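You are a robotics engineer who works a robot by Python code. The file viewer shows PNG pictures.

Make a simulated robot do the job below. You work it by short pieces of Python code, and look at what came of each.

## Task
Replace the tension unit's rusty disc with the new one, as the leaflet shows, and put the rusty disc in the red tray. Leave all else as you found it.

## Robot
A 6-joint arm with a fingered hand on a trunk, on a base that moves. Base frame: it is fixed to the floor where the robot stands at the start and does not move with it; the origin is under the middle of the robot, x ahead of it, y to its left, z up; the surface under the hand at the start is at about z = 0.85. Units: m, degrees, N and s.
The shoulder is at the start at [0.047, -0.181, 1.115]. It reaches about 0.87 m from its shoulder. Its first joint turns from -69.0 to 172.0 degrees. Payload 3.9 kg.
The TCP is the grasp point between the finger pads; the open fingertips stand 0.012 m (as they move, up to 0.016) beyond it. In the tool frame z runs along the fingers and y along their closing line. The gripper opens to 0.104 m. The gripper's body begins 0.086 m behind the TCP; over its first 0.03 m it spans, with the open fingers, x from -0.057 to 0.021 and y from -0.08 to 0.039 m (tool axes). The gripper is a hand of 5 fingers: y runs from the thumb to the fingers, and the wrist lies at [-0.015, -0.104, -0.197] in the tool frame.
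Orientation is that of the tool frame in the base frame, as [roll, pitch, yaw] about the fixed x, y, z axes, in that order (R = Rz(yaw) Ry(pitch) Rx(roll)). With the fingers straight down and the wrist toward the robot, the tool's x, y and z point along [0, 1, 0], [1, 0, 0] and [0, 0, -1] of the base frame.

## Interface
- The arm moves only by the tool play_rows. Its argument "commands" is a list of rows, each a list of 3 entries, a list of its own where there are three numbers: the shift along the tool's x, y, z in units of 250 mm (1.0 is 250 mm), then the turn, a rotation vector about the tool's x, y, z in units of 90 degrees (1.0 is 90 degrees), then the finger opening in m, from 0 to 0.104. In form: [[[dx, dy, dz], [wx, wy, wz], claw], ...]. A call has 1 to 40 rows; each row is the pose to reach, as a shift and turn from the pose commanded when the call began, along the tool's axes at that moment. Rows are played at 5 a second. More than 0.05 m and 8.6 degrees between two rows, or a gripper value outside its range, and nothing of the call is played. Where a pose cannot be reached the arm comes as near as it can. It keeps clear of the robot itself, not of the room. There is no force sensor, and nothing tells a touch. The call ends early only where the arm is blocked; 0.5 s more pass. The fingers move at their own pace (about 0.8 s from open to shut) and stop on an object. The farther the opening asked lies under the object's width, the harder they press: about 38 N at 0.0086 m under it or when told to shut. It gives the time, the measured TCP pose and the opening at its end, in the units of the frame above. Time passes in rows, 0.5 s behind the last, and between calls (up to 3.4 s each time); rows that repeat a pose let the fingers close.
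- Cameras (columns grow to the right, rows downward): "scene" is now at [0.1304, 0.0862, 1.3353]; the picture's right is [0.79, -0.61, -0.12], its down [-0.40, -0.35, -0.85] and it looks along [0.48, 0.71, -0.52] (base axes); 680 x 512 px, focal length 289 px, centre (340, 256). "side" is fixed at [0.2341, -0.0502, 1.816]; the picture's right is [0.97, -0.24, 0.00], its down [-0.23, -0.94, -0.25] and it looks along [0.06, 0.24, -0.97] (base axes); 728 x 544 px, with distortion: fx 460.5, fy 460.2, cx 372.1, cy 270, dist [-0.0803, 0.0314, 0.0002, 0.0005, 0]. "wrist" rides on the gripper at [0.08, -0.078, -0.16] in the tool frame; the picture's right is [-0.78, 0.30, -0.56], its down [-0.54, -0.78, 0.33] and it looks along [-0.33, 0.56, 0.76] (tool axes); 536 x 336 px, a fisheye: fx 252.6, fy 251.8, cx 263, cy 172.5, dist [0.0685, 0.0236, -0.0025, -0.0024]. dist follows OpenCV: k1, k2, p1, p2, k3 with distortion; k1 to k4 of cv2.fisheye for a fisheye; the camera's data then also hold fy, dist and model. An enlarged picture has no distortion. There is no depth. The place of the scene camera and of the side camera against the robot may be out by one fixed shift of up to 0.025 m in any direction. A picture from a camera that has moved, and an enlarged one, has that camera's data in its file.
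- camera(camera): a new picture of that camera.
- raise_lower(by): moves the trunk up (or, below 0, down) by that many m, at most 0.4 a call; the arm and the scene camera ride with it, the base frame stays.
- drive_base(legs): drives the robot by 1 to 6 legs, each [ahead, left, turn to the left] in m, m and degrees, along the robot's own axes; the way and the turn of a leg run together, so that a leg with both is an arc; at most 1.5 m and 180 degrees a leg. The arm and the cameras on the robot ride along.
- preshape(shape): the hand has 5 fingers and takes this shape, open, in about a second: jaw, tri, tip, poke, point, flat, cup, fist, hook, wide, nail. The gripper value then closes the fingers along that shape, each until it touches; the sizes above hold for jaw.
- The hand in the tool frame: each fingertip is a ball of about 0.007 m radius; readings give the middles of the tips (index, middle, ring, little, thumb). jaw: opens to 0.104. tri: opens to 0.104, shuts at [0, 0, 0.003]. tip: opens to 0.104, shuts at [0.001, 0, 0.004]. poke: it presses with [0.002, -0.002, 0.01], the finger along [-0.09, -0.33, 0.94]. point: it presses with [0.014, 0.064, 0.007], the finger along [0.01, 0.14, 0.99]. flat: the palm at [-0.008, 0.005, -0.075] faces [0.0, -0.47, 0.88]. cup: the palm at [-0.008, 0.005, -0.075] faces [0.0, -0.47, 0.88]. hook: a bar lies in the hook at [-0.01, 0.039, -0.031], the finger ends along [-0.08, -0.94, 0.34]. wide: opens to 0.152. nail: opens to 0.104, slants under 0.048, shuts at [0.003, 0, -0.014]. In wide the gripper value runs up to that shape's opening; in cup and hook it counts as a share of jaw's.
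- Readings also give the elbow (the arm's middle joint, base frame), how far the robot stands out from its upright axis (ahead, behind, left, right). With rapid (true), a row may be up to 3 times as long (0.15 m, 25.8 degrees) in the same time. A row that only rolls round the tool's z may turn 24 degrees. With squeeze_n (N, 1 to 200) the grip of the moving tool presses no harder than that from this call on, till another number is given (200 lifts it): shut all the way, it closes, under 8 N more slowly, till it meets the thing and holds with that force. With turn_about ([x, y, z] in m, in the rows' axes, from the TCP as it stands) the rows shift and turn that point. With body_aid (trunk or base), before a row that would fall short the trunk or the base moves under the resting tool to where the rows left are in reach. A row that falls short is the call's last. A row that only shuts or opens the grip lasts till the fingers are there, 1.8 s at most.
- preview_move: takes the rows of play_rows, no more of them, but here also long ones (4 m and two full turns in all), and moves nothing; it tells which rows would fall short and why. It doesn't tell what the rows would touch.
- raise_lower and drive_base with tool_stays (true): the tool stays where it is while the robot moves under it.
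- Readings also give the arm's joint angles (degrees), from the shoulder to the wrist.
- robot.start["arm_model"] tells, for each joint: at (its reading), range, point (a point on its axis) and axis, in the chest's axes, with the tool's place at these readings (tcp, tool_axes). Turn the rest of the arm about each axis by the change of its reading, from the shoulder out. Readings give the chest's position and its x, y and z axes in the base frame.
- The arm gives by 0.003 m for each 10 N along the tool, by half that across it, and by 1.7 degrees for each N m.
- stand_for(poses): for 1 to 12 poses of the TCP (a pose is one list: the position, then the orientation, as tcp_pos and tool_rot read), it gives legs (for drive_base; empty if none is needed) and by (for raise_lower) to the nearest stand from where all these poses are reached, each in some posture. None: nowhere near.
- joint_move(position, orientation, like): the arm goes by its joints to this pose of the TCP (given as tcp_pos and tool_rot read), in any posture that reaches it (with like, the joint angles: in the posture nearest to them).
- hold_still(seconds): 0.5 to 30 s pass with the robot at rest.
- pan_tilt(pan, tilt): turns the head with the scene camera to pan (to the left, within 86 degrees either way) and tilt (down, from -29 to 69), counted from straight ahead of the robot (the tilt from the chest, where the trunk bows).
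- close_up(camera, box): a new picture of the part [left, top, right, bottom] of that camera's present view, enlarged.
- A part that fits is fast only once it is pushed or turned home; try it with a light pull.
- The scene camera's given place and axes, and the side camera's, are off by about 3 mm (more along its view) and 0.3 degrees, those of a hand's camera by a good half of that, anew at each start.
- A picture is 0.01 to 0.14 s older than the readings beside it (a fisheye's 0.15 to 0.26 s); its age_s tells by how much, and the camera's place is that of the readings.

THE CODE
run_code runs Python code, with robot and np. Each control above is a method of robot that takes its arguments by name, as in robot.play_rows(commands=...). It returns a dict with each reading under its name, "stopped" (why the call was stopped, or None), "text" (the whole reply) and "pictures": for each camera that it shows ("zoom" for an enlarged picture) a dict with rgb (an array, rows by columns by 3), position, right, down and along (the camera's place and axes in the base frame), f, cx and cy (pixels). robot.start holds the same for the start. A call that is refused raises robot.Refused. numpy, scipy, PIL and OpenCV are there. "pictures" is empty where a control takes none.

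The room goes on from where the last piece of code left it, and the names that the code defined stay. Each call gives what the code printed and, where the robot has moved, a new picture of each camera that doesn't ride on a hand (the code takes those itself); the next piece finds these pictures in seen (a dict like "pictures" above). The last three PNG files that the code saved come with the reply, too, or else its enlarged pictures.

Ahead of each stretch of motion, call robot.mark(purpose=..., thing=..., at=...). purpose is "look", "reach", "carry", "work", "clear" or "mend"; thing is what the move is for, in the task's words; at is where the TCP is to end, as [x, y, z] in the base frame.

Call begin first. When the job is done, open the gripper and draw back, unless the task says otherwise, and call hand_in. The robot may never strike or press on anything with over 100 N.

Request:
begin()

```text
The code runs in /workdir/runs/start0.
time: 0.0
tcp_pos: [0.3842, -0.2407, 0.9385]
tool_rot: [180.0, -0.1, 90.1]
grip_width: 0.1035
shape: jaw
fingertips: [[0.0066, 0.0587, 0.0037], [-0.0112, 0.0584, 0.004], [-0.027, 0.0586, 0.0004], [-0.044, 0.0566, -0.0198], [-0.0006, -0.059, 0.0022]]
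joint angles: [31.3, 63.0, 0.0, 136.4, -119.0, 99.0, -139.3]
elbow: [0.1318, -0.4753, 0.9865]
trunk travel left (down, up): [-0.225, 0.232]
robot x, y, heading: [0.0003, -0.0011, -0.1]
stands out: [0.46, 0.284, 0.284, 0.56]
chest position: [0.0093, -0.003, 1.1199]
chest axes: [[0.9898, 0.0005, -0.1424], [0.0, 1.0, 0.0033], [0.1424, -0.0033, 0.9898]]
head pan, tilt: [52.5, 26.4]
at 0 s; pictures: scene, side
```

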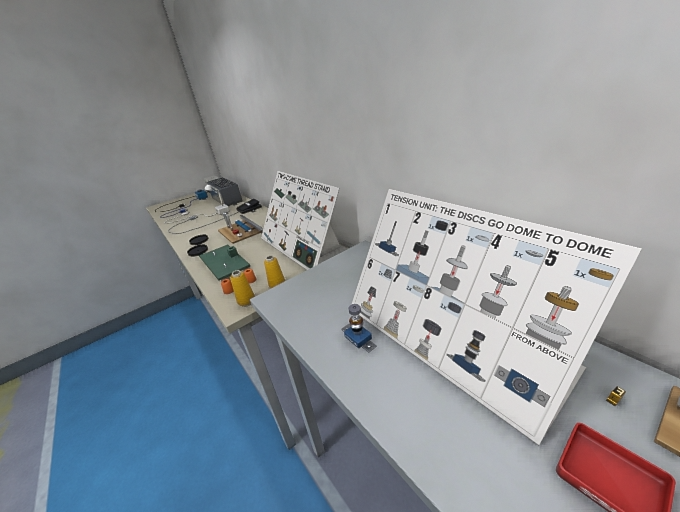

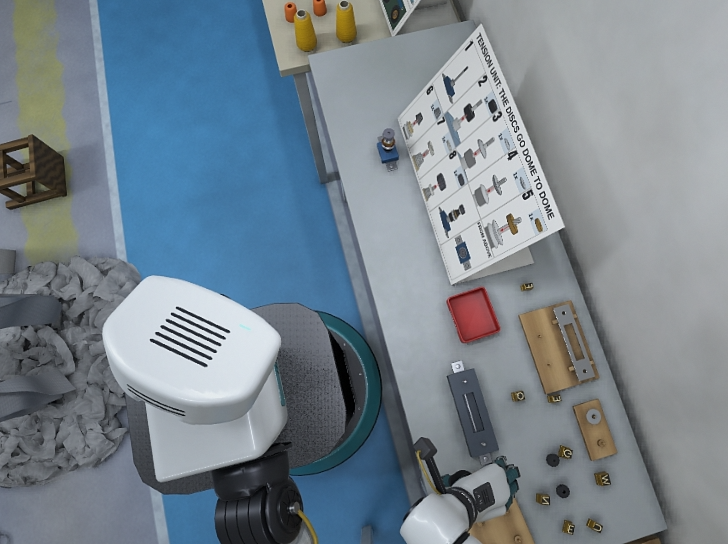

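```python
import numpy as np, cv2, json
from PIL import Image
print(robot.start.keys())
print(robot.start.get('arm_model'))
for k,v in robot.start['pictures'].items():
    print(k,{a:b for a,b in v.items() if a!='rgb'})
def zoom(cam,box,name):
    r=robot.close_up(camera=cam,box=box)
    p=r['pictures']['zoom']
    Image.fromarray(p['rgb']).save(name)
    print(name,p['rgb'].shape,{a:b for a,b in p.items() if a!='rgb'})
    return p
z1=zoom('scene',[360,180,520,340],'z1.png')
z2=zoom('scene',[480,220,650,390],'z2.png')
z3=zoom('scene',[350,260,560,450],'z3.png')
```

```text
dict_keys(['stopped', 'text', 'time', 'tcp_pos', 'tool_rot', 'grip_width', 'shape', 'fingertips', 'joint angles', 'elbow', 'trunk travel left (down, up)', 'robot x, y, heading', 'stands out', 'chest position', 'chest axes', 'head pan, tilt', 'pictures', 'arm_model'])
{'at': [31.32, 62.98, 0.0, 136.4, -118.96, 98.97, -139.32], 'range': [[-66.0, 170.0], [-23.0, 147.0], [0.0, 0.0], [2.0, 144.0], [-164.0, 164.0], [-115.0, 115.0], [-172.0, 172.0]], 'point': [[0.0385, -0.1079, 0.0013], [0.0385, -0.1776, 0.0015], [0.062, -0.2662, -0.0367], [0.1422, -0.4728, -0.1103], [0.206, -0.4284, -0.0451], [0.2637, -0.2484, 0.0575], [0.3028, -0.2487, 0.0188]], 'axis': [[-0.0005, -1.0, 0.0033], [-0.8537, -0.0013, -0.5208], [0.0, 0.0, 0.0], [-0.4642, -0.4517, 0.7619], [0.4176, 0.647, 0.6379], [-0.4587, 0.7562, -0.4667], [0.7097, -0.0043, -0.7045]], 'slides': [False, False, False, False, False, False, False], 'tcp': [0.3953, -0.2345, -0.1229], 'tool_axes': [[0.0007, 1.0, -0.0054], [0.9898, 0.0, 0.1428], [0.1427, -0.0055, -0.9897]]}
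scene {'position': array([0.1304, 0.0862, 1.3353]), 'right': array([ 0.7857, -0.6078, -0.115 ]), 'down': array([-0.3951, -0.3499, -0.8494]), 'along': array([ 0.4761,  0.7128, -0.515 ]), 'f': 288.9, 'cx': 340.0, 'cy': 256.0, 'age_s': 0.03}
wrist {'position': array([ 0.3053, -0.1619,  1.0976]), 'right': array([ 0.2959, -0.7762,  0.5567]), 'down': array([-0.7766, -0.5349, -0.333 ]), 'along': array([ 0.5562, -0.3337, -0.7611]), 'f': 252.6, 'cx': 263.0, 'cy': 172.5, 'fy': 251.8, 'dist': array([ 0.0685,  0.0236, -0.0025, -0.0024]), 'model': 'fisheye', 'age_s': 0.192}
side {'position': array([ 0.2341, -0.0502,  1.816 ]), 'right': array([ 0.9704, -0.2416,  0.    ]), 'down': array([-0.2339, -0.9397, -0.2494]), 'along': array([ 0.0602,  0.242 , -0.9684]), 'f': 460.5, 'cx': 372.1, 'cy': 270.0, 'fy': 460.2, 'dist': array([-0.0803,  0.0314,  0.0002,  0.0005,  0.    ]), 'model': 'radial', 'age_s': 0.115}
z1.png (512, 680, 3) {'position': array([0.1304, 0.0862, 1.3353]), 'right': array([ 0.7857, -0.6078, -0.115 ]), 'down': array([-0.3951, -0.3499, -0.8494]), 'along': array([ 0.4761,  0.7128, -0.515 ]), 'f': 924.5, 'cx': 20.0, 'cy': 243.2, 'age_s': 0.03}
z2.png (512, 680, 3) {'position': array([0.1304, 0.0862, 1.3353]), 'right': array([ 0.7857, -0.6078, -0.115 ]), 'down': array([-0.3951, -0.3499, -0.8494]), 'along': array([ 0.4761,  0.7128, -0.515 ]), 'f': 870.1, 'cx': -337.6, 'cy': 108.4, 'age_s': 0.03}
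z3.png (512, 680, 3) {'position': array([0.1304, 0.0862, 1.3353]), 'right': array([ 0.7857, -0.6078, -0.115 ]), 'down': array([-0.3951, -0.3499, -0.8494]), 'along': array([ 0.4761,  0.7128, -0.515 ]), 'f': 778.5, 'cx': 30.1, 'cy': -10.8, 'age_s': 0.03}
at 0 s; pictures: z1.png, z2.png, z3.png
```

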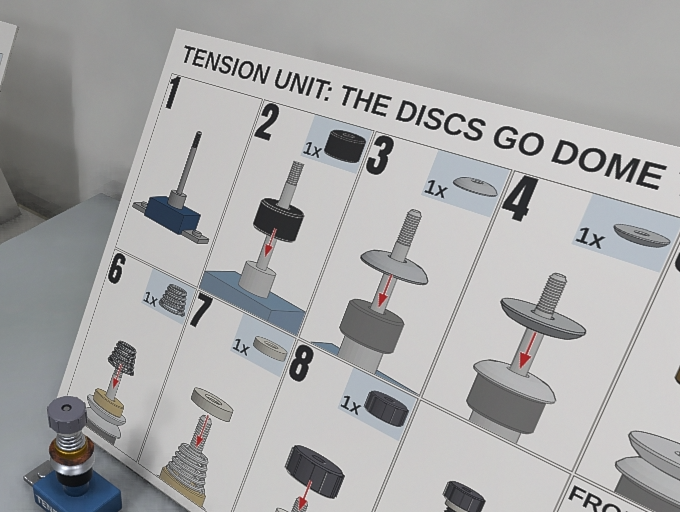

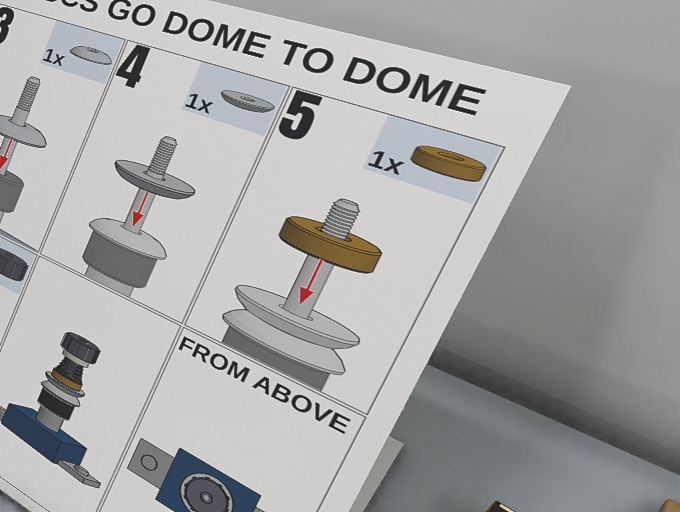

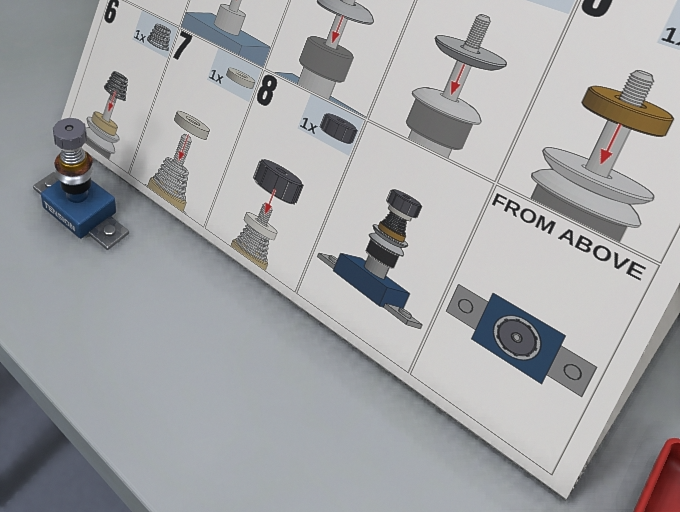

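```python
z1=zoom('scene',[330,295,390,355],'z1.png')
z2=zoom('side',[360,115,420,180],'z2.png')
z3=zoom('side',[500,380,640,544],'z3.png')
```

```text
z1.png (512, 680, 3) {'position': array([0.1304, 0.0862, 1.3353]), 'right': array([ 0.7857, -0.6078, -0.115 ]), 'down': array([-0.3951, -0.3499, -0.8494]), 'along': array([ 0.4761,  0.7128, -0.515 ]), 'f': 2465.3, 'cx': 169.3, 'cy': -332.8, 'age_s': 0.03}
z2.png (543, 728, 3) {'position': array([ 0.2341, -0.0502,  1.816 ]), 'right': array([ 0.9704, -0.2416,  0.    ]), 'down': array([-0.2339, -0.9397, -0.2494]), 'along': array([ 0.0602,  0.242 , -0.9684]), 'f': 3774.0, 'cx': 216.0, 'cy': 1283.5, 'age_s': 0.115}
z3.png (543, 728, 3) {'position': array([ 0.2341, -0.0502,  1.816 ]), 'right': array([ 0.9704, -0.2416,  0.    ]), 'down': array([-0.2339, -0.9397, -0.2494]), 'along': array([ 0.0602,  0.242 , -0.9684]), 'f': 1429.3, 'cx': -270.1, 'cy': -345.1, 'age_s': 0.115}
at 0 s; pictures: z1.png, z2.png, z3.png
```

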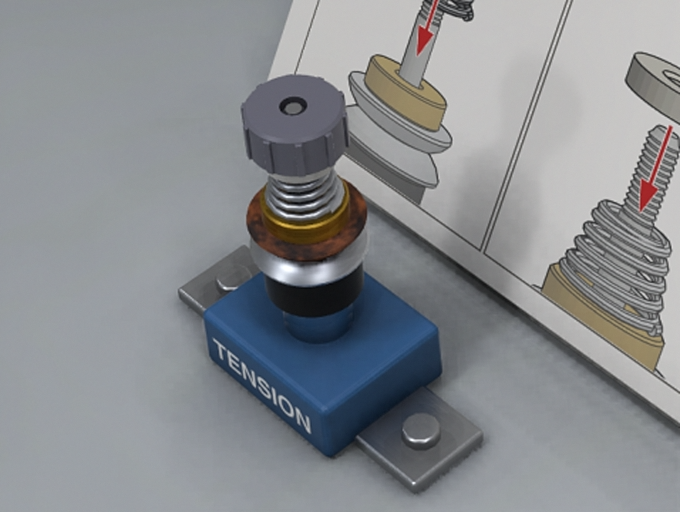

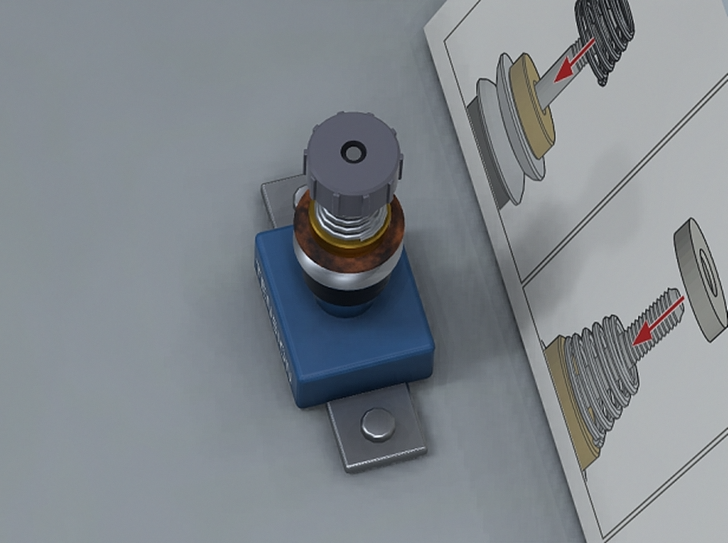

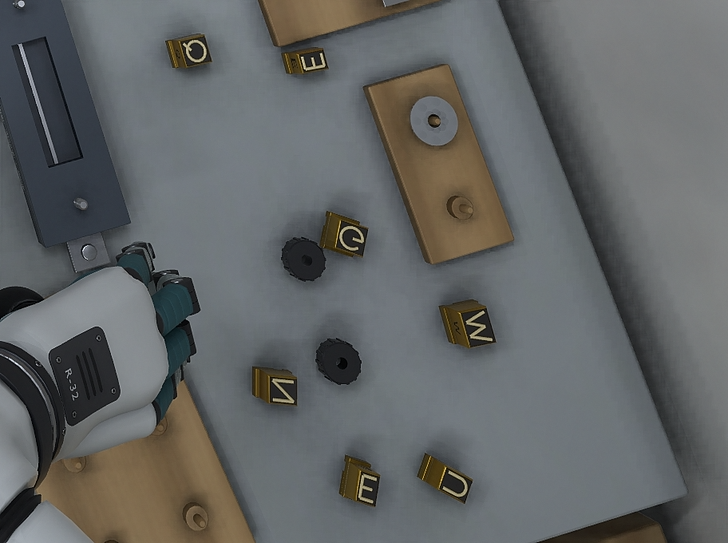

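```python
z2=zoom('side',[565,390,635,465],'z2.png')
robot.mark(purpose='look',thing='new disc and peg boards',at=[0.3842,-0.2407,0.9385])
r=robot.pan_tilt(pan=-15,tilt=35)
print(r['text'])
```

```text
z2.png (543, 728, 3) {'position': array([ 0.2341, -0.0502,  1.816 ]), 'right': array([ 0.9704, -0.2416,  0.    ]), 'down': array([-0.2339, -0.9397, -0.2494]), 'along': array([ 0.0602,  0.242 , -0.9684]), 'f': 3141.7, 'cx': -1233.2, 'cy': -834.1, 'age_s': 0.115}
time: 1.8
tcp_pos: [0.3846, -0.241, 0.9387]
tool_rot: [-179.9, -0.1, 90.1]
grip_width: 0.1035
shape: jaw
fingertips: [[0.0066, 0.0587, 0.0037], [-0.0112, 0.0584, 0.004], [-0.027, 0.0586, 0.0004], [-0.044, 0.0566, -0.0198], [-0.0006, -0.059, 0.0022]]
joint angles: [31.3, 63.0, 0.0, 136.3, -118.8, 98.9, -139.4]
elbow: [0.1336, -0.4769, 0.9899]
trunk travel left (down, up): [-0.225, 0.232]
robot x, y, heading: [0.0003, -0.0011, -0.1]
stands out: [0.46, 0.284, 0.284, 0.56]
chest position: [0.0093, -0.003, 1.1199]
chest axes: [[0.9898, 0.0005, -0.1424], [0.0, 1.0, 0.0033], [0.1424, -0.0033, 0.9898]]
head pan, tilt: [-15.0, 34.9]
at 2 s; pictures: scene, side, z2.png
```

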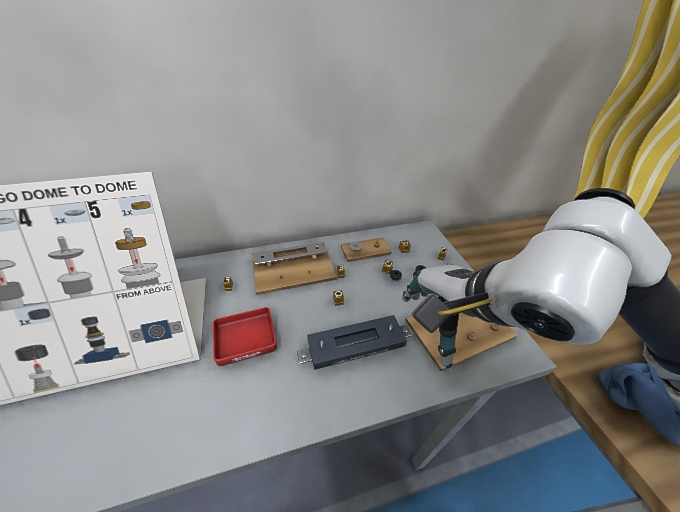

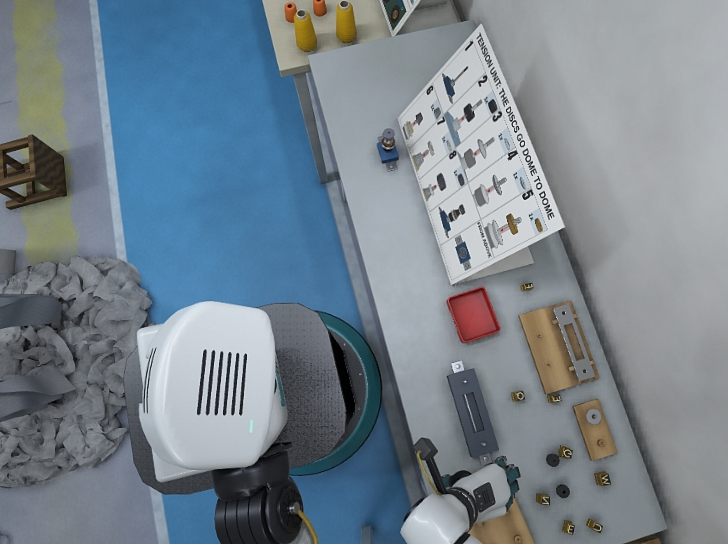

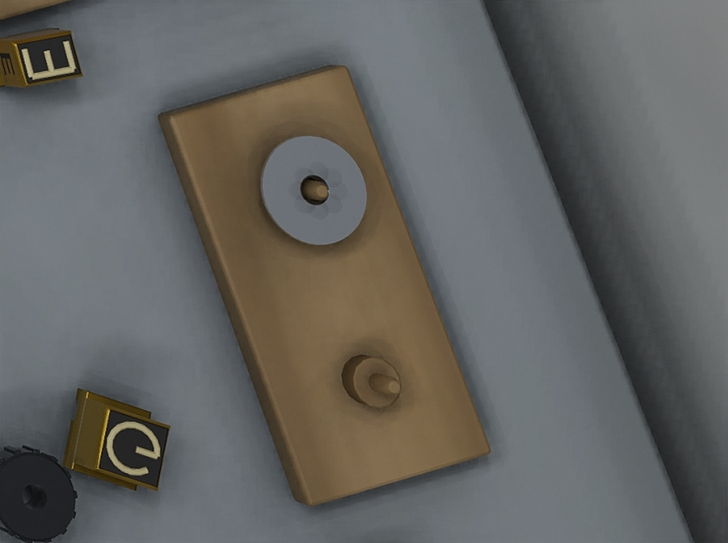

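```python
sc1=seen['scene']; sd0=seen['side']
print({a:b for a,b in sc1.items() if a!='rgb'})
z1=zoom('scene',[335,228,395,270],'z1.png')
z2=zoom('scene',[395,280,525,380],'z2.png')
w=robot.camera(camera='wrist')['pictures']['wrist']
Image.fromarray(w['rgb']).resize((1072,672),Image.LANCZOS).save('w.png')
```

```text
{'position': array([ 0.1632, -0.0326,  1.3135]), 'right': array([-0.2566, -0.9659,  0.0337]), 'down': array([-0.6638,  0.1508, -0.7326]), 'along': array([ 0.7025, -0.2104, -0.6799]), 'f': 288.9, 'cx': 340.0, 'cy': 256.0, 'age_s': 0.025}
z1.png (512, 680, 3) {'position': array([ 0.1632, -0.0326,  1.3135]), 'right': array([-0.2566, -0.9659,  0.0337]), 'down': array([-0.6638,  0.1508, -0.7326]), 'along': array([ 0.7025, -0.2104, -0.6799]), 'f': 3274.3, 'cx': 56.7, 'cy': 335.3, 'age_s': 0.025}
z2.png (512, 680, 3) {'position': array([ 0.1632, -0.0326,  1.3135]), 'right': array([-0.2566, -0.9659,  0.0337]), 'down': array([-0.6638,  0.1508, -0.7326]), 'along': array([ 0.7025, -0.2104, -0.6799]), 'f': 1479.2, 'cx': -274.4, 'cy': -122.9, 'age_s': 0.025}
at 2 s; pictures: z1.png, z2.png, w.png
```

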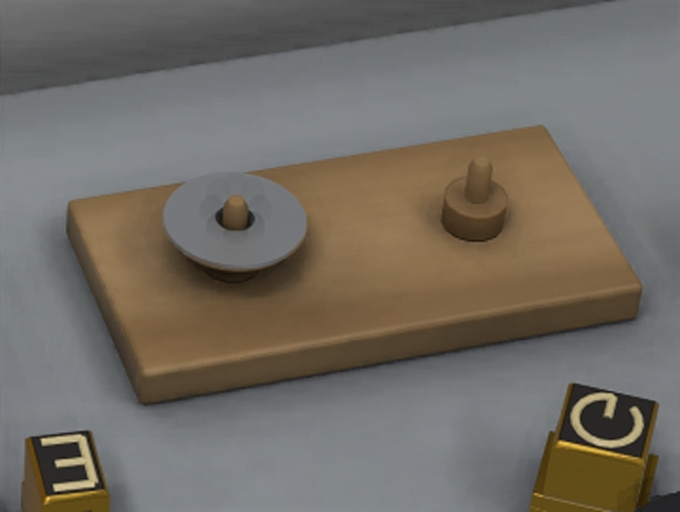

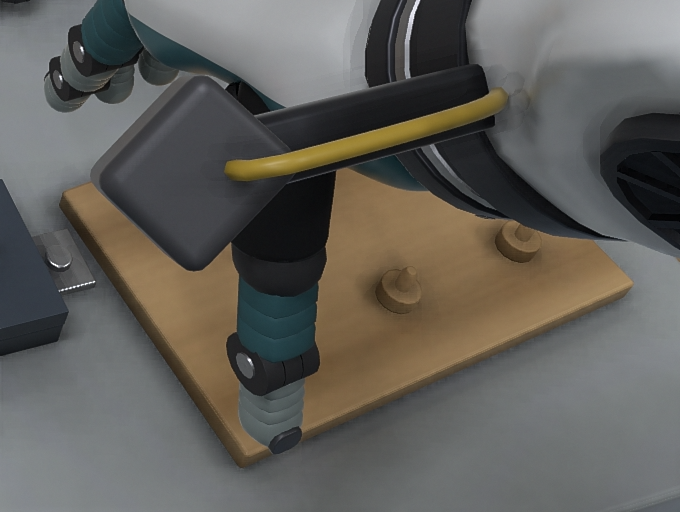

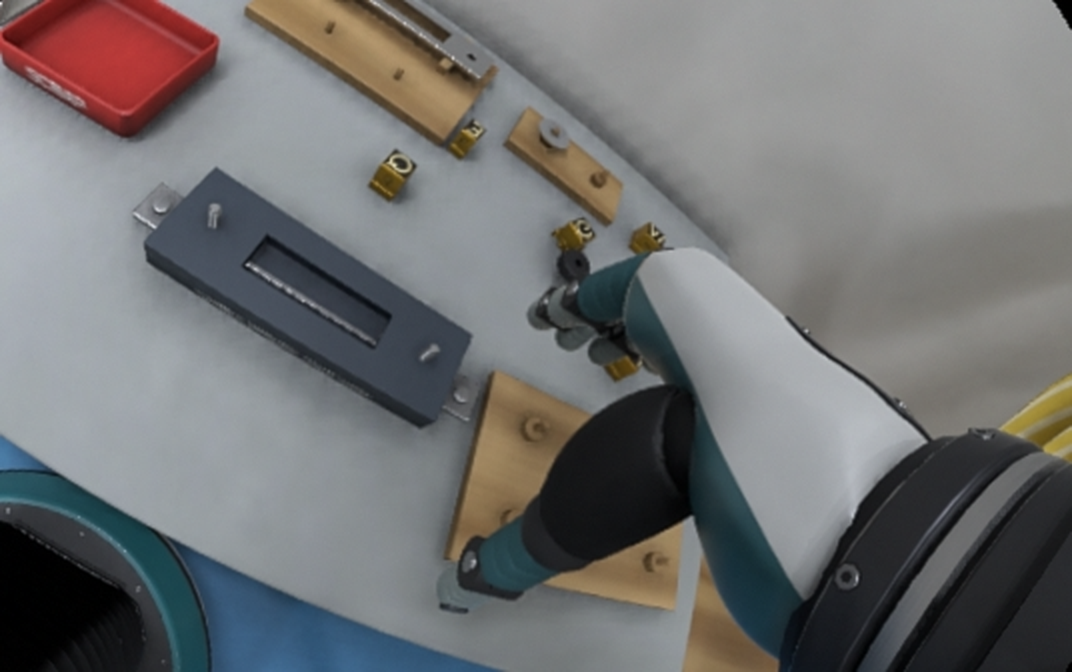

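```python
from scipy.spatial.transform import Rotation as Rot
def Rcam(p):
    R=np.array([p['right'],p['down'],p['along']],float).T
    U,_,Vt=np.linalg.svd(R); return U@Vt
def Kmat(p): return np.array([[p['f'],0,p['cx']],[0,p.get('fy',p['f']),p['cy']],[0,0,1.]])
def ray(p,u,v):
    pt=np.array([[[u,v]]],float)
    if p.get('model')=='fisheye':
        n=cv2.fisheye.undistortPoints(pt,Kmat(p),np.array(p['dist'],float))[0,0]
    elif p.get('model')=='radial':
        n=cv2.undistortPoints(pt,Kmat(p),np.array(p['dist'],float))[0,0]
    else:
        n=np.array([(u-p['cx'])/p['f'],(v-p['cy'])/p.get('fy',p['f'])])
    d=Rcam(p)@np.array([n[0],n[1],1.]); return np.array(p['position'],float),d/np.linalg.norm(d)
def proj(p,P):
    P=np.atleast_2d(np.array(P,float)); c=(P-p['position'])@Rcam(p)
    if p.get('model')=='fisheye':
        o=cv2.fisheye.projectPoints(c.reshape(-1,1,3),np.zeros(3),np.zeros(3),Kmat(p),np.array(p['dist'],float))[0].reshape(-1,2)
    elif p.get('model')=='radial':
        o=cv2.projectPoints(c.reshape(-1,1,3),np.zeros(3),np.zeros(3),Kmat(p),np.array(p['dist'],float))[0].reshape(-1,2)
    else:
        o=np.c_[p['cx']+p['f']*c[:,0]/c[:,2],p['cy']+p.get('fy',p['f'])*c[:,1]/c[:,2]]
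    return o if len(o)>1 else o[0]
def onz(p,u,v,z):
    o,d=ray(p,u,v); return o+d*(z-o[2])/d[2]
def tri(*rays):
    A=np.zeros((3,3));b=np.zeros(3)
    for o,d in rays:
        M=np.eye(3)-np.outer(d,d);A+=M;b+=M@o
    P=np.linalg.solve(A,b)
    return P,[round(float(np.linalg.norm(np.cross(P-o,d))),4) for o,d in rays]
np.set_printoptions(precision=4,suppress=True)
sc0=robot.start['pictures']['scene']
def pp(base,f,cx,cy):
    q={k:base[k] for k in('position','right','down','along')}; q.update(f=f,cx=cx,cy=cy); return q
a=pp(sc0,2465.3,169.3,-332.8); b=pp(sd0,3774.0,216.0,1283.5)
print('post top',tri(ray(a,292,106),ray(b,353,153)))
print('bolt',tri(ray(a,421,428),ray(b,378,422)))
print('tab corner',tri(ray(a,415,484),ray(b,346,466)),tri(ray(a,482,434),ray(b,426,449)))
print('block corner top',tri(ray(a,331,411),ray(b,298,378)),tri(ray(a,438,326),ray(b,433,346)),tri(ray(a,205,313),ray(b,257,235)))
a2=pp(sc1,3274.3,56.7,335.3); b2=pp(sd0,3141.7,-1233.2,-834.1)
print('new disc peg top',tri(ray(a2,236,200),ray(b2,321,191)))
print('new disc centre',tri(ray(a2,235,219),ray(b2,314,190)))
print('peg2 top',tri(ray(a2,481,162),ray(b2,392,386)))
print('board corners',tri(ray(a2,141,374),ray(b2,163,115)),tri(ray(a2,641,286),ray(b2,305,503)))
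print('w: new disc', tri(ray(w,553/2-.25,133/2-.25),ray(b2,314,190),ray(a2,235,219)))
for nm,uv in dict(tray=(473,315),tabl1=(310,55),tabl2=(418,500),tabl3=(666,529),tabl4=(470,22),leaf1=(398,118),leaf2=(452,284)).items():
    print(nm,onz(sd0,*uv,0.85))
# fingertips check
def toolR(rot): return Rot.from_euler('xyz',rot,degrees=True).as_matrix()
Rt=toolR(r['tool_rot']); tips=np.array(r['fingertips'])@Rt.T+r['tcp_pos']
print(tips); print(proj(z2,tips)); print(proj(w,tips)*2)
```

```text
post top (array([0.398 , 0.4595, 0.931 ]), [0.0001, 0.0001])
bolt (array([0.3997, 0.4239, 0.8458]), [0.0008, 0.0008])
tab corner (array([0.388 , 0.4139, 0.8433]), [0.001, 0.001]) (array([0.4112, 0.414 , 0.8427]), [0.0008, 0.0008])
block corner top (array([0.3796, 0.4349, 0.8591]), [0.0017, 0.0017]) (array([0.4183, 0.4364, 0.8587]), [0.0008, 0.0008]) (array([0.3793, 0.4839, 0.8558]), [0.0004, 0.0004])
new disc peg top (array([ 0.6512, -0.216 ,  0.872 ]), [0.0003, 0.0003])
new disc centre (array([ 0.6519, -0.2164,  0.8661]), [0.0004, 0.0004])
peg2 top (array([ 0.6515, -0.2702,  0.8723]), [0.0005, 0.0005])
board corners (array([ 0.6211, -0.1877,  0.856 ]), [0.0002, 0.0002]) (array([ 0.6228, -0.2973,  0.8569]), [0.0006, 0.0006])
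w: new disc (array([ 0.6457, -0.2138,  0.8775]), [0.0032, 0.0012, 0.0043])
tray [0.4781 0.0438 0.85  ]
tabl1 [0.2775 0.7711 0.85  ]
tabl2 [ 0.269  -0.2806  0.85  ]
tabl3 [ 0.7274 -0.4586  0.85  ]
tabl4 [0.7002 0.7738 0.85  ]
leaf1 [0.4449 0.5407 0.85  ]
leaf2 [0.4537 0.1194 0.85  ]
[[ 0.4433 -0.2343  0.9349]
 [ 0.443  -0.2521  0.9346]
 [ 0.4432 -0.2679  0.9382]
 [ 0.4413 -0.2849  0.9583]
 [ 0.3256 -0.2417  0.9366]]
[[ 53.7893  58.8318]
 [102.3093  50.7686]
 [146.7287  35.1928]
 [209.8478  -9.5973]
 [252.5321 365.3995]]
[[539.541  313.3884]
 [568.8278 335.6663]
 [599.0467 350.997 ]
 [654.914  359.8661]
 [460.5738 582.4724]]
at 2 s; pictures: none, as the robot has not moved
```

```python
wa=zoom('wrist',[55,70,255,220],'z1.png')
sa=zoom('scene',[290,295,420,385],'z2.png')
da=zoom('side',[420,350,530,480],'z3.png')
```

```text
z1.png (536, 536, 3) {'position': array([ 0.3057, -0.1624,  1.098 ]), 'right': array([ 0.2964, -0.7768,  0.5555]), 'down': array([-0.7768, -0.5346, -0.3331]), 'along': array([ 0.5557, -0.3328, -0.7619]), 'f': 525.9, 'cx': 552.5, 'cy': 343.6, 'age_s': 0.187}
z2.png (512, 680, 3) {'position': array([ 0.1632, -0.0326,  1.3135]), 'right': array([-0.2566, -0.9659,  0.0337]), 'down': array([-0.6638,  0.1508, -0.7326]), 'along': array([ 0.7025, -0.2104, -0.6799]), 'f': 1511.2, 'cx': 261.5, 'cy': -183.4, 'age_s': 0.025}
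z3.png (543, 728, 3) {'position': array([ 0.2341, -0.0502,  1.816 ]), 'right': array([ 0.9704, -0.2416,  0.    ]), 'down': array([-0.2339, -0.9397, -0.2494]), 'along': array([ 0.0602,  0.242 , -0.9684]), 'f': 1854.3, 'cx': -58.1, 'cy': -323.3, 'age_s': 0.111}
at 2 s; pictures: z1.png, z2.png, z3.png
```

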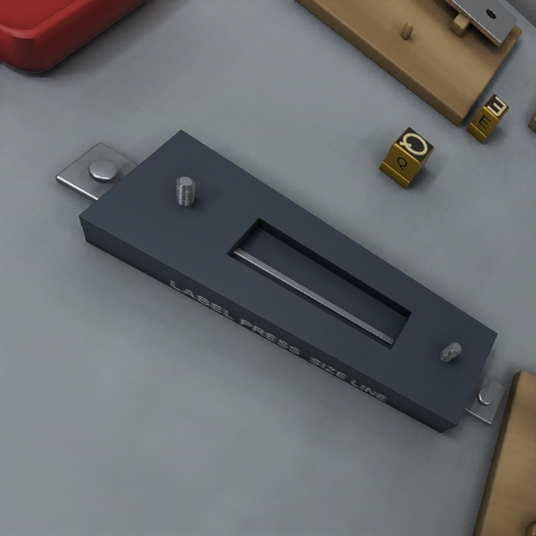

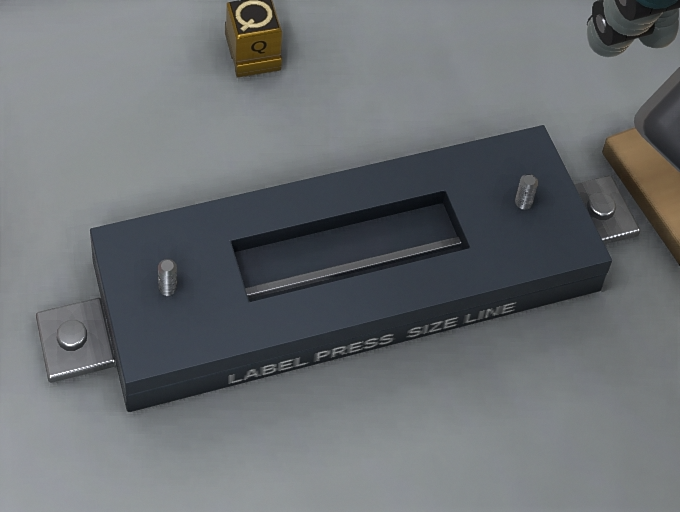

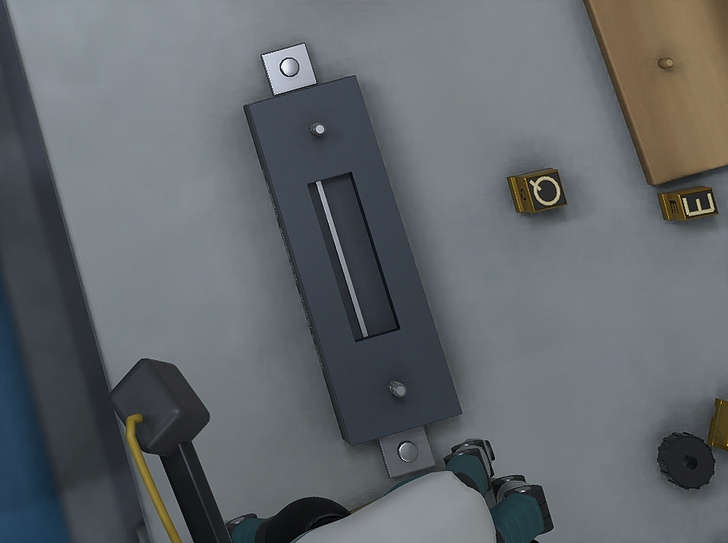

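```python
from scipy.optimize import least_squares
F=[((182,129),(90,229),(355,75)),((80,216),(124,383),(245,105)),((497,334),(544,126),(461,414)),((456,424),(611,260),(351,444)),
((185,181),(167,264),(320,130)),((453,346),(529,179),(400,390)),((103,167),(71,331),(289,67)),((260,218),(231,241),(351,172)),((227,253),(248,301),(308,183)),((411,312),(446,191),(400,329)),((391,349),(469,247),(356,341)),((416,142),(254,14),(546,189))]
Ps=[tri(ray(sa,*f[1]),ray(da,*f[2])) for f in F]
for p in Ps: print(p)
extra=[(np.array([0.6519,-0.2164,0.8661]),ray(w,553/2-.25,133/2-.25)),(np.array([0.6515,-0.2702,0.8723]),ray(w,601/2-.25,176/2-.25))]
def res(s):
    o=[]
    for f,(P,_) in zip(F,Ps):
        oo,d=ray(wa,*f[0]); o+=list(np.cross(P+s-oo,d))
    for P,(oo,d) in extra: o+=list(0.5*np.cross(P+s-oo,d))
    return np.array(o)
s=least_squares(res,np.zeros(3)); print(s.x,np.abs(s.fun).max()); 
S=s.x
print(proj(z2,tips-S))
```

```text
(array([ 0.4456, -0.0631,  0.8602]), [0.0001, 0.0001])
(array([ 0.387 , -0.0636,  0.8643]), [0.0001, 0.0001])
(array([ 0.4468, -0.2286,  0.8638]), [0.0007, 0.0007])
(array([ 0.3911, -0.229 ,  0.8641]), [0.0012, 0.0012])
(array([ 0.4177, -0.084 ,  0.8753]), [0.0, 0.0])
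(array([ 0.4187, -0.2087,  0.8783]), [0.0008, 0.0008])
(array([ 0.4166, -0.0512,  0.8486]), [0.0, 0.0])
(array([ 0.4294, -0.1081,  0.861 ]), [0.0004, 0.0004])
(array([ 0.4073, -0.1082,  0.8598]), [0.0005, 0.0005])
(array([ 0.4302, -0.1849,  0.8625]), [0.0009, 0.0009])
(array([ 0.4078, -0.185 ,  0.8622]), [0.0009, 0.0009])
(array([ 0.5194, -0.1391,  0.866 ]), [0.0007, 0.0007])
[ 0.011  -0.0012  0.0046] 0.003396858300202088
[[ 61.6174  93.2973]
 [110.5488  84.893 ]
 [155.3811  69.0933]
 [219.3312  24.6618]
 [264.2683 410.3917]]
at 2 s; pictures: none, as the robot has not moved
```

```python
print('leaf top left',tri(ray(sc0,389,189),ray(sd0,480,23))[0]+S)
print('leaf top right',tri(ray(sc0,643,248),ray(sd0,565,227),ray(sc1,152,172))[0]+S)
print('leaf bot right',tri(ray(sc0,540,444),ray(sd0,452,284),ray(sc1,199,359))[0]+S)
print('leaf bot left',onz(sd0,398,118,0.845)+S)
for uv in [(447,298),(485,287),(500,331),(461,344)]: print('tray',onz(sd0,*uv,0.862)+S)
for uv in [(60,201),(243,462),(633,283)]: print('board',onz(z2,*uv,0.855)+S)
for uv in [(407,270),(525,228)]: print('peg',onz(z2,*uv,0.872)+S)
for uv in [(537,424),(657,561),(510,517)]: print('peg w',onz(w,uv[0]/2-.25,uv[1]/2-.25,0.872))
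AM=robot.start['arm_model']
ax=np.array(AM['axis']);pt=np.array(AM['point']);q0=np.array(AM['at']);rng=np.array(AM['range'])
T0R=np.array(AM['tool_axes']).T;T0p=np.array(AM['tcp'])
def fk(q,full=False):
    R=np.eye(3);t=np.zeros(3);pts=[]
    for i in range(7):
        pts.append(R@pt[i]+t)
        if i==2: continue
        Ri=Rot.from_rotvec(ax[i]/np.linalg.norm(ax[i])*np.radians(q[i]-q0[i])).as_matrix()
        t=t+R@(pt[i]-Ri@pt[i]);R=R@Ri
    if full: return R@T0p+t,R@T0R,np.array(pts)
    return R@T0p+t,R@T0R
Cp=np.array(r['chest position']);CR=np.array(r['chest axes']).T
p,R_=fk(q0);print(CR@p+Cp,CR@R_)
idx=[0,1,3,4,5,6]
def ik(P,R,qi,Cp,CR):
    Pl=CR.T@(P-Cp);Rl=CR.T@R
    def f(x):
        q=np.zeros(7);q[idx]=x;p,Rr=fk(q)
        return np.r_[(p-Pl)*5,Rot.from_matrix(Rr.T@Rl).as_rotvec()]
    s=least_squares(f,np.clip(np.array(qi)[idx],rng[idx,0]+.01,rng[idx,1]-.01),bounds=(rng[idx,0],rng[idx,1]),x_scale=50)
    q=np.zeros(7);q[idx]=s.x;return q,np.linalg.norm(s.fun)
def Rdown(yaw): return toolR([180,0,yaw])
U=np.array([0.409,0.458,0.93])
for dy in (0.26,0.4,0.55):
  for dz in (0,0.12):
    C=Cp+[0,dy,dz]
    q,e=ik(U,Rdown(110),q0,C,CR); out={}
    for sgn in(1,-1):
        qq=q.copy();y=110
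        while abs(y-110)<260:
            q2,e=ik(U,Rdown(y+sgn*10),qq,C,CR)
            if e>2e-3: break
            qq=q2;y+=sgn*10
        out[sgn]=(y,qq.round(0))
    print(dy,dz,q.round(0),out)
```

```text
leaf top left [0.6022 0.5405 1.1181]
leaf top right [0.6112 0.1178 1.1192]
leaf bot right [0.4618 0.1159 0.8572]
leaf bot left [0.457  0.5425 0.8496]
tray [0.4431 0.0896 0.8666]
tray [0.5286 0.0927 0.8666]
tray [ 0.5312 -0.0047  0.8666]
tray [ 0.4443 -0.0104  0.8666]
board [ 0.449  -0.2517  0.8596]
board [ 0.3419 -0.2677  0.8596]
board [ 0.3676 -0.4397  0.8596]
peg [ 0.3839 -0.35    0.8766]
peg [ 0.3889 -0.4019  0.8766]
peg w [ 0.4296 -0.2843  0.872 ]
peg w [ 0.3895 -0.3977  0.872 ]
peg w [ 0.3744 -0.2869  0.872 ]
[ 0.3831 -0.2369  0.9412] [[-0.0001  1.      0.0003]
 [ 1.      0.     -0.0022]
 [-0.0021  0.0004 -0.9999]]
0.26 0 [  41.  -23.    0.  105. -164.  115. -172.] {1: (110, array([  41.,  -23.,    0.,  105., -164.,  115., -172.])), -1: (110, array([  41.,  -23.,    0.,  105., -164.,  115., -172.]))}
0.26 0.12 [  28.  -23.    0.   99. -164.  102. -172.] {1: (110, array([  28.,  -23.,    0.,   99., -164.,  102., -172.])), -1: (110, array([  28.,  -23.,    0.,   99., -164.,  102., -172.]))}
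0.4 0 [  30.   -7.    0.  132. -154.  115. -172.] {1: (110, array([  30.,   -7.,    0.,  132., -154.,  115., -172.])), -1: (110, array([  30.,   -7.,    0.,  132., -154.,  115., -172.]))}
0.4 0.12 [  17.   -6.    0.  127. -159.  106. -172.] {1: (110, array([  17.,   -6.,    0.,  127., -159.,  106., -172.])), -1: (110, array([  17.,   -6.,    0.,  127., -159.,  106., -172.]))}
0.55 0 [  33.   18.    0.  136. -142.  115. -172.] {1: (110, array([  33.,   18.,    0.,  136., -142.,  115., -172.])), -1: (110, array([  33.,   18.,    0.,  136., -142.,  115., -172.]))}
0.55 0.12 [  13.   21.    0.  134. -148.   96. -172.] {1: (110, array([  13.,   21.,    0.,  134., -148.,   96., -172.])), -1: (110, array([  13.,   21.,    0.,  134., -148.,   96., -172.]))}
at 2 s; pictures: none, as the robot has not moved
```

```python
axn=np.array([a/np.linalg.norm(a) if np.linalg.norm(a)>0 else a for a in ax])
def rod(a,t):
    K=np.array([[0,-a[2],a[1]],[a[2],0,-a[0]],[-a[1],a[0],0]]);return np.eye(3)+np.sin(t)*K+(1-np.cos(t))*K@K
def fkj(q):
    R=np.eye(3);t=np.zeros(3);P=[];A=[]
    for i in idx:
        P.append(R@pt[i]+t);A.append(R@axn[i])
        Ri=rod(axn[i],np.radians(q[i]-q0[i]));t=t+R@(pt[i]-Ri@pt[i]);R=R@Ri
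    return R@T0p+t,R@T0R,np.array(P),np.array(A)
def ik(P,R,qi,Cp,CR,it=40):
    Pl=CR.T@(np.array(P)-Cp);Rl=CR.T@R;q=np.array(qi,float)
    for k in range(it):
        p,Rr,PP,A=fkj(q)
        e=np.r_[(Pl-p)*4,cv2.Rodrigues(Rl@Rr.T)[0].ravel()]
        n=np.linalg.norm(e)
        if n<1e-4: break
        J=np.vstack([4*np.cross(A,p-PP).T,A.T])
        d=J.T@np.linalg.solve(J@J.T+(1e-4+0.02*n*n)*np.eye(6),e)
        q[idx]=np.clip(q[idx]+np.degrees(d),rng[idx,0],rng[idx,1])
    return q,n
rs=np.random.RandomState(0)
def allik(P,R,Cp,CR,n=14):
    out=[]
    seeds=[q0,np.array([31,63,0,130,61,-99,41.]),np.array([40,20,0,90,-120,90,-150.]),np.array([40,20,0,90,40,-90,20.]),np.array([40,20,0,90,-40,-90,-20.]),np.array([40,20,0,90,140,90,150.])]
    for sd in seeds:
        q,e=ik(P,R,sd,Cp,CR)
        if e<1e-3 and not any(np.abs(q-o).max()<3 for o in out): out.append(q)
    return out
def yawrange(P,q,y0,C,CRr,step=5):
    out=[]
    for sgn in(-1,1):
        qq=q.copy();y=y0
        while abs(y-y0)<300:
            q2,e=ik(P,Rdown(y+sgn*step),qq,C,CRr,15)
            if e>1e-3 or np.abs(q2-qq).max()>30: break
            qq=q2;y+=sgn*step
        out.append((y,qq[idx].round(0).tolist()))
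    return out
for dy in (0.15,0.26,0.4,0.55,0.7):
  for dz in (0,0.1,0.2):
    C=Cp+[0,dy,dz]; done=[]
    for y0 in (90,130,170):
        for q in allik(U,Rdown(y0),C,CR):
            yr=yawrange(U,q,y0,C,CR); key=(yr[0][0],yr[1][0],np.sign(q[5]))
            if key not in done: done.append(key); print(dy,dz,yr)
```

```text
0.55 0.2 [(130, [8.0, -22.0, 127.0, 3.0, -99.0, -44.0]), (165, [16.0, -9.0, 121.0, 29.0, -115.0, -59.0])]
0.7 0 [(80, [34.0, 51.0, 134.0, -132.0, 111.0, -139.0]), (115, [25.0, 67.0, 124.0, -106.0, 81.0, -171.0])]
0.7 0 [(125, [20.0, 63.0, 144.0, 72.0, -83.0, 17.0]), (185, [39.0, 44.0, 121.0, 102.0, -115.0, -39.0])]
0.7 0.1 [(60, [18.0, 36.0, 137.0, -163.0, 112.0, -134.0]), (110, [9.0, 63.0, 124.0, -120.0, 69.0, -168.0])]
0.7 0.1 [(0, [26.0, -20.0, 112.0, -65.0, -115.0, 59.0]), (185, [26.0, 38.0, 119.0, 88.0, -111.0, -52.0])]
0.7 0.2 [(75, [2.0, 38.0, 127.0, -161.0, 83.0, -144.0]), (100, [-0.0, 48.0, 120.0, -139.0, 66.0, -166.0])]
0.7 0.2 [(-15, [20.0, -17.0, 99.0, -57.0, -113.0, 87.0]), (190, [20.0, 28.0, 110.0, 72.0, -113.0, -71.0])]
at 2 s; pictures: none, as the robot has not moved
```

```python
import time
t0=time.time()
def ranges(P,C,CRr,ys=(40,90,140)):
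    done=[]
    for y0 in ys:
        for sd in (q0,np.array([40,20,0,90,40,-90,20.]),np.array([40,20,0,90,-30,-90,30.])):
            if any(d[0]<=y0<=d[1] and d[2]==np.sign(sd[5]) for d in done): continue
            q,e=ik(P,Rdown(y0),sd,C,CRr)
            if e<1e-3:
                yr=yawrange(P,q,y0,C,CRr,10); key=(yr[0][0],yr[1][0],int(np.sign(q[5])))
                if key not in done: done.append(key)
    return done
for dz in (0,0.2):
    print('dz',dz)
    for x in (0.4,0.5,0.6,0.7):
        print(' x',x)
        for y in (0.3,0.15,0,-0.15,-0.3,-0.45,-0.6):
            print('   y',y,ranges(np.array([x,y,0.92]),Cp+[0,0,dz],CR))
print(time.time()-t0)
print(robot.stand_for(poses=[[0.409,0.458,0.93,180,0,y] for y in (30,60,90,120,150)])['text'])
print(robot.stand_for(poses=[[0.409,0.458,0.93,180,0,120],[0.42,-0.29,0.88,180,0,70]])['text'])
```

```text
dz 0
 x 0.4
   y 0.3 []
   y 0.15 []
   y 0 []
   y -0.15 []
   y -0.3 []
   y -0.45 []
   y -0.6 [(140, 150, -1)]
 x 0.5
   y 0.3 []
   y 0.15 []
   y 0 []
   y -0.15 [(90, 90, -1)]
   y -0.3 [(60, 90, 1), (90, 160, -1)]
   y -0.45 [(30, 80, 1), (40, 160, -1)]
   y -0.6 [(-50, 60, 1), (-50, 140, -1)]
 x 0.6
   y 0.3 []
   y 0.15 []
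   y 0 []
   y -0.15 [(50, 140, -1)]
   y -0.3 [(10, 150, -1)]
   y -0.45 [(-40, 150, -1)]
   y -0.6 [(0, 100, -1)]
 x 0.7
   y 0.3 []
   y 0.15 []
   y 0 [(110, 160, -1)]
   y -0.15 [(10, 160, -1)]
   y -0.3 [(0, 140, -1)]
   y -0.45 [(20, 100, -1)]
   y -0.6 []
dz 0.2
 x 0.4
   y 0.3 []
   y 0.15 []
   y 0 []
   y -0.15 [(100, 170, -1)]
   y -0.3 [(-10, 190, -1), (60, 100, 1)]
   y -0.45 [(10, 60, 1), (-10, 60, -1), (130, 190, -1)]
   y -0.6 [(-20, 40, 1), (100, 150, -1)]
 x 0.5
   y 0.3 []
   y 0.15 []
   y 0 []
   y -0.15 [(80, 180, -1)]
   y -0.3 [(-20, 180, -1)]
   y -0.45 [(40, 70, 1), (-40, 190, -1)]
   y -0.6 [(20, 50, 1), (-40, 120, -1)]
 x 0.6
   y 0.3 []
   y 0.15 []
   y 0 [(130, 200, -1)]
   y -0.15 [(-30, 200, -1)]
   y -0.3 [(-30, 180, -1)]
   y -0.45 [(-20, 140, -1)]
   y -0.6 [(20, 80, -1)]
 x 0.7
   y 0.3 []
   y 0.15 []
   y 0 [(90, 140, -1)]
   y -0.15 [(30, 140, -1)]
   y -0.3 [(20, 120, -1)]
   y -0.45 []
   y -0.6 []
8.875792741775513
legs: [[-0.225, 0.525, 0.0], [0.0, 0.0, 15.0]]
by: 0.0
legs: None
by: None
at 2 s; pictures: scene, side
```

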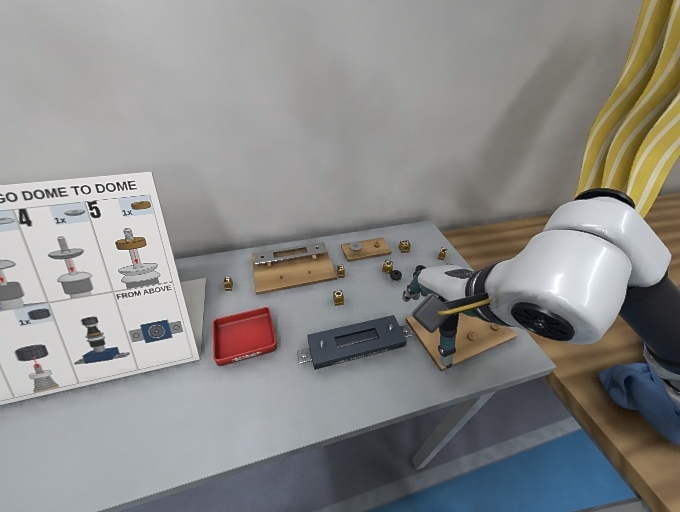

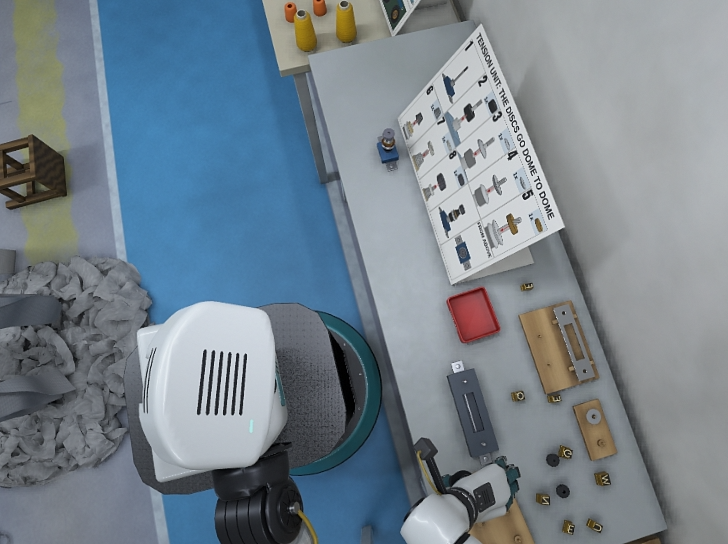

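```python
for uv in [(150,300),(140,265),(65,195),(330,180),(380,385)]: print(uv,onz(sd0,*uv,0.0)+S)
def chest(head,dz,x=0,y=0,pitch=8.2):
    Rz=Rot.from_euler('z',head,degrees=True).as_matrix()
    return Rz@(Cp+[0,0,dz])+[x,y,0],Rz@Rot.from_euler('y',pitch,degrees=True).as_matrix()
LT=np.array([0.605,1.119]);LB=np.array([0.458,0.85])
def leafd(P):
    p=np.array([P[0],P[2]]);t=np.clip((p-LB)@(LT-LB)/((LT-LB)@(LT-LB)),0,1);d=np.linalg.norm(p-LB-t*(LT-LB))
    dy=max(0,0.115-P[1],P[1]-0.543);return np.hypot(d,dy)
for pitch in (8.2,0):
 for dz in (0.12,0.17,0.22):
  for head in (65,72,80):
    C,CRr=chest(head,dz,pitch=pitch)
    q,e=ik(U,Rdown(head+90),[40,20,0,90,40,-90,20.],C,CRr)
    if e>1e-3: print(pitch,dz,head,'no');continue
    yr=yawrange(U,q,head+90,C,CRr)
    cl=[]
    for y in (150,180,210,230):
        q,e=ik(U,Rdown(y),q,C,CRr);_,_,PP,_=fkj(q);PP=PP@CRr.T+C
        cl.append(round(min(leafd(PP[2]+t*(PP[4]-PP[2])) for t in np.linspace(0,1,8)),3))
    park=[]
    for P in ([0.35,0.38,0.857],[0.35,0.30,0.857],[0.35,0.22,0.857],[0.35,0.55,0.857]):
        park.append([y for y in range(60,240,30) if ik(P,Rdown(y),[40,20,0,90,40,-90,20.],C,CRr)[1]<1e-3])
    print(pitch,dz,head,yr[0][0],yr[1][0],cl,[(p[0],p[-1]) if p else None for p in park])
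```

```text
(150, 300) [-0.5517  0.4987  0.0046]
(140, 265) [-0.5752  0.6571  0.0046]
(65, 195) [-0.8723  1.0607  0.0046]
(330, 180) [0.2788 0.8348 0.0046]
(380, 385) [ 0.2771 -0.048   0.0046]
8.2 0.12 65 55 240 [np.float64(0.21), np.float64(0.163), np.float64(0.119), np.float64(0.097)] [(150, 210), (150, 210), (150, 210), (150, 210)]
8.2 0.12 72 62 247 [np.float64(0.21), np.float64(0.163), np.float64(0.119), np.float64(0.097)] [(60, 210), (60, 210), (60, 180), (60, 210)]
8.2 0.12 80 80 255 [np.float64(0.189), np.float64(0.139), np.float64(0.118), np.float64(0.097)] [(90, 210), (90, 180), (90, 120), (60, 210)]
8.2 0.17 65 40 260 [np.float64(0.21), np.float64(0.163), np.float64(0.119), np.float64(0.097)] [(150, 210), (150, 210), (120, 210), (90, 210)]
8.2 0.17 72 52 257 [np.float64(0.21), np.float64(0.163), np.float64(0.119), np.float64(0.097)] [(60, 210), (60, 210), (60, 210), (90, 210)]
8.2 0.17 80 65 260 [np.float64(0.21), np.float64(0.163), np.float64(0.119), np.float64(0.097)] [(60, 210), (60, 210), (60, 150), (60, 210)]
8.2 0.22 65 30 270 [np.float64(0.21), np.float64(0.163), np.float64(0.119), np.float64(0.097)] [(60, 210), (60, 210), (60, 210), (120, 210)]
8.2 0.22 72 27 292 [np.float64(0.21), np.float64(0.163), np.float64(0.119), np.float64(0.097)] [(60, 210), (60, 210), (60, 210), (90, 210)]
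8.2 0.22 80 50 270 [np.float64(0.21), np.float64(0.163), np.float64(0.119), np.float64(0.097)] [(60, 210), (60, 210), (60, 210), (90, 210)]
0 0.12 65 55 245 [np.float64(0.21), np.float64(0.163), np.float64(0.119), np.float64(0.097)] [(150, 210), (150, 210), (150, 210), (150, 210)]
0 0.12 72 62 247 [np.float64(0.21), np.float64(0.163), np.float64(0.119), np.float64(0.097)] [(60, 210), (60, 210), (60, 180), (60, 210)]
0 0.12 80 75 255 [np.float64(0.192), np.float64(0.142), np.float64(0.119), np.float64(0.097)] [(90, 210), (90, 180), (90, 120), (60, 210)]
0 0.17 65 35 265 [np.float64(0.21), np.float64(0.163), np.float64(0.119), np.float64(0.097)] [(150, 210), (150, 210), (120, 210), (90, 210)]
0 0.17 72 52 257 [np.float64(0.21), np.float64(0.163), np.float64(0.119), np.float64(0.097)] [(60, 210), (60, 210), (60, 210), (90, 210)]
0 0.17 80 65 260 [np.float64(0.21), np.float64(0.163), np.float64(0.119), np.float64(0.097)] [(60, 210), (60, 210), (60, 180), (60, 210)]
0 0.22 65 30 270 [np.float64(0.21), np.float64(0.163), np.float64(0.119), np.float64(0.097)] [(60, 210), (60, 210), (60, 210), (120, 210)]
0 0.22 72 12 287 [np.float64(0.21), np.float64(0.163), np.float64(0.119), np.float64(0.097)] [(60, 210), (60, 210), (60, 210), (90, 210)]
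0 0.22 80 50 270 [np.float64(0.21), np.float64(0.163), np.float64(0.119), np.float64(0.097)] [(60, 210), (60, 210), (60, 210), (90, 210)]
at 2 s; pictures: none, as the robot has not moved
```

```python
robot.mark(purpose='reach',thing="tension unit's nut",at=[0.409,0.458,0.93])
r=robot.raise_lower(by=0.21)
print(r['text'])
```

```text
time: 5.0
tcp_pos: [0.3833, -0.2411, 1.1474]
tool_rot: [-179.8, -0.2, 90.1]
grip_width: 0.1035
shape: jaw
fingertips: [[0.0066, 0.0587, 0.0037], [-0.0112, 0.0584, 0.004], [-0.027, 0.0586, 0.0004], [-0.044, 0.0566, -0.0198], [-0.0006, -0.059, 0.0022]]
joint angles: [26.2, 51.7, 0.0, 130.3, -127.1, 104.6, -148.3]
elbow: [0.1262, -0.4416, 1.1598]
trunk travel left (down, up): [-0.435, 0.022]
robot x, y, heading: [0.0003, -0.0011, -0.1]
stands out: [0.46, 0.284, 0.284, 0.525]
chest position: [-0.0294, -0.0049, 1.3297]
chest axes: [[1.0, 0.0, -0.0027], [0.0, 1.0, 0.0034], [0.0027, -0.0034, 1.0]]
head pan, tilt: [-15.0, 34.9]
at 5 s; pictures: scene, side
```

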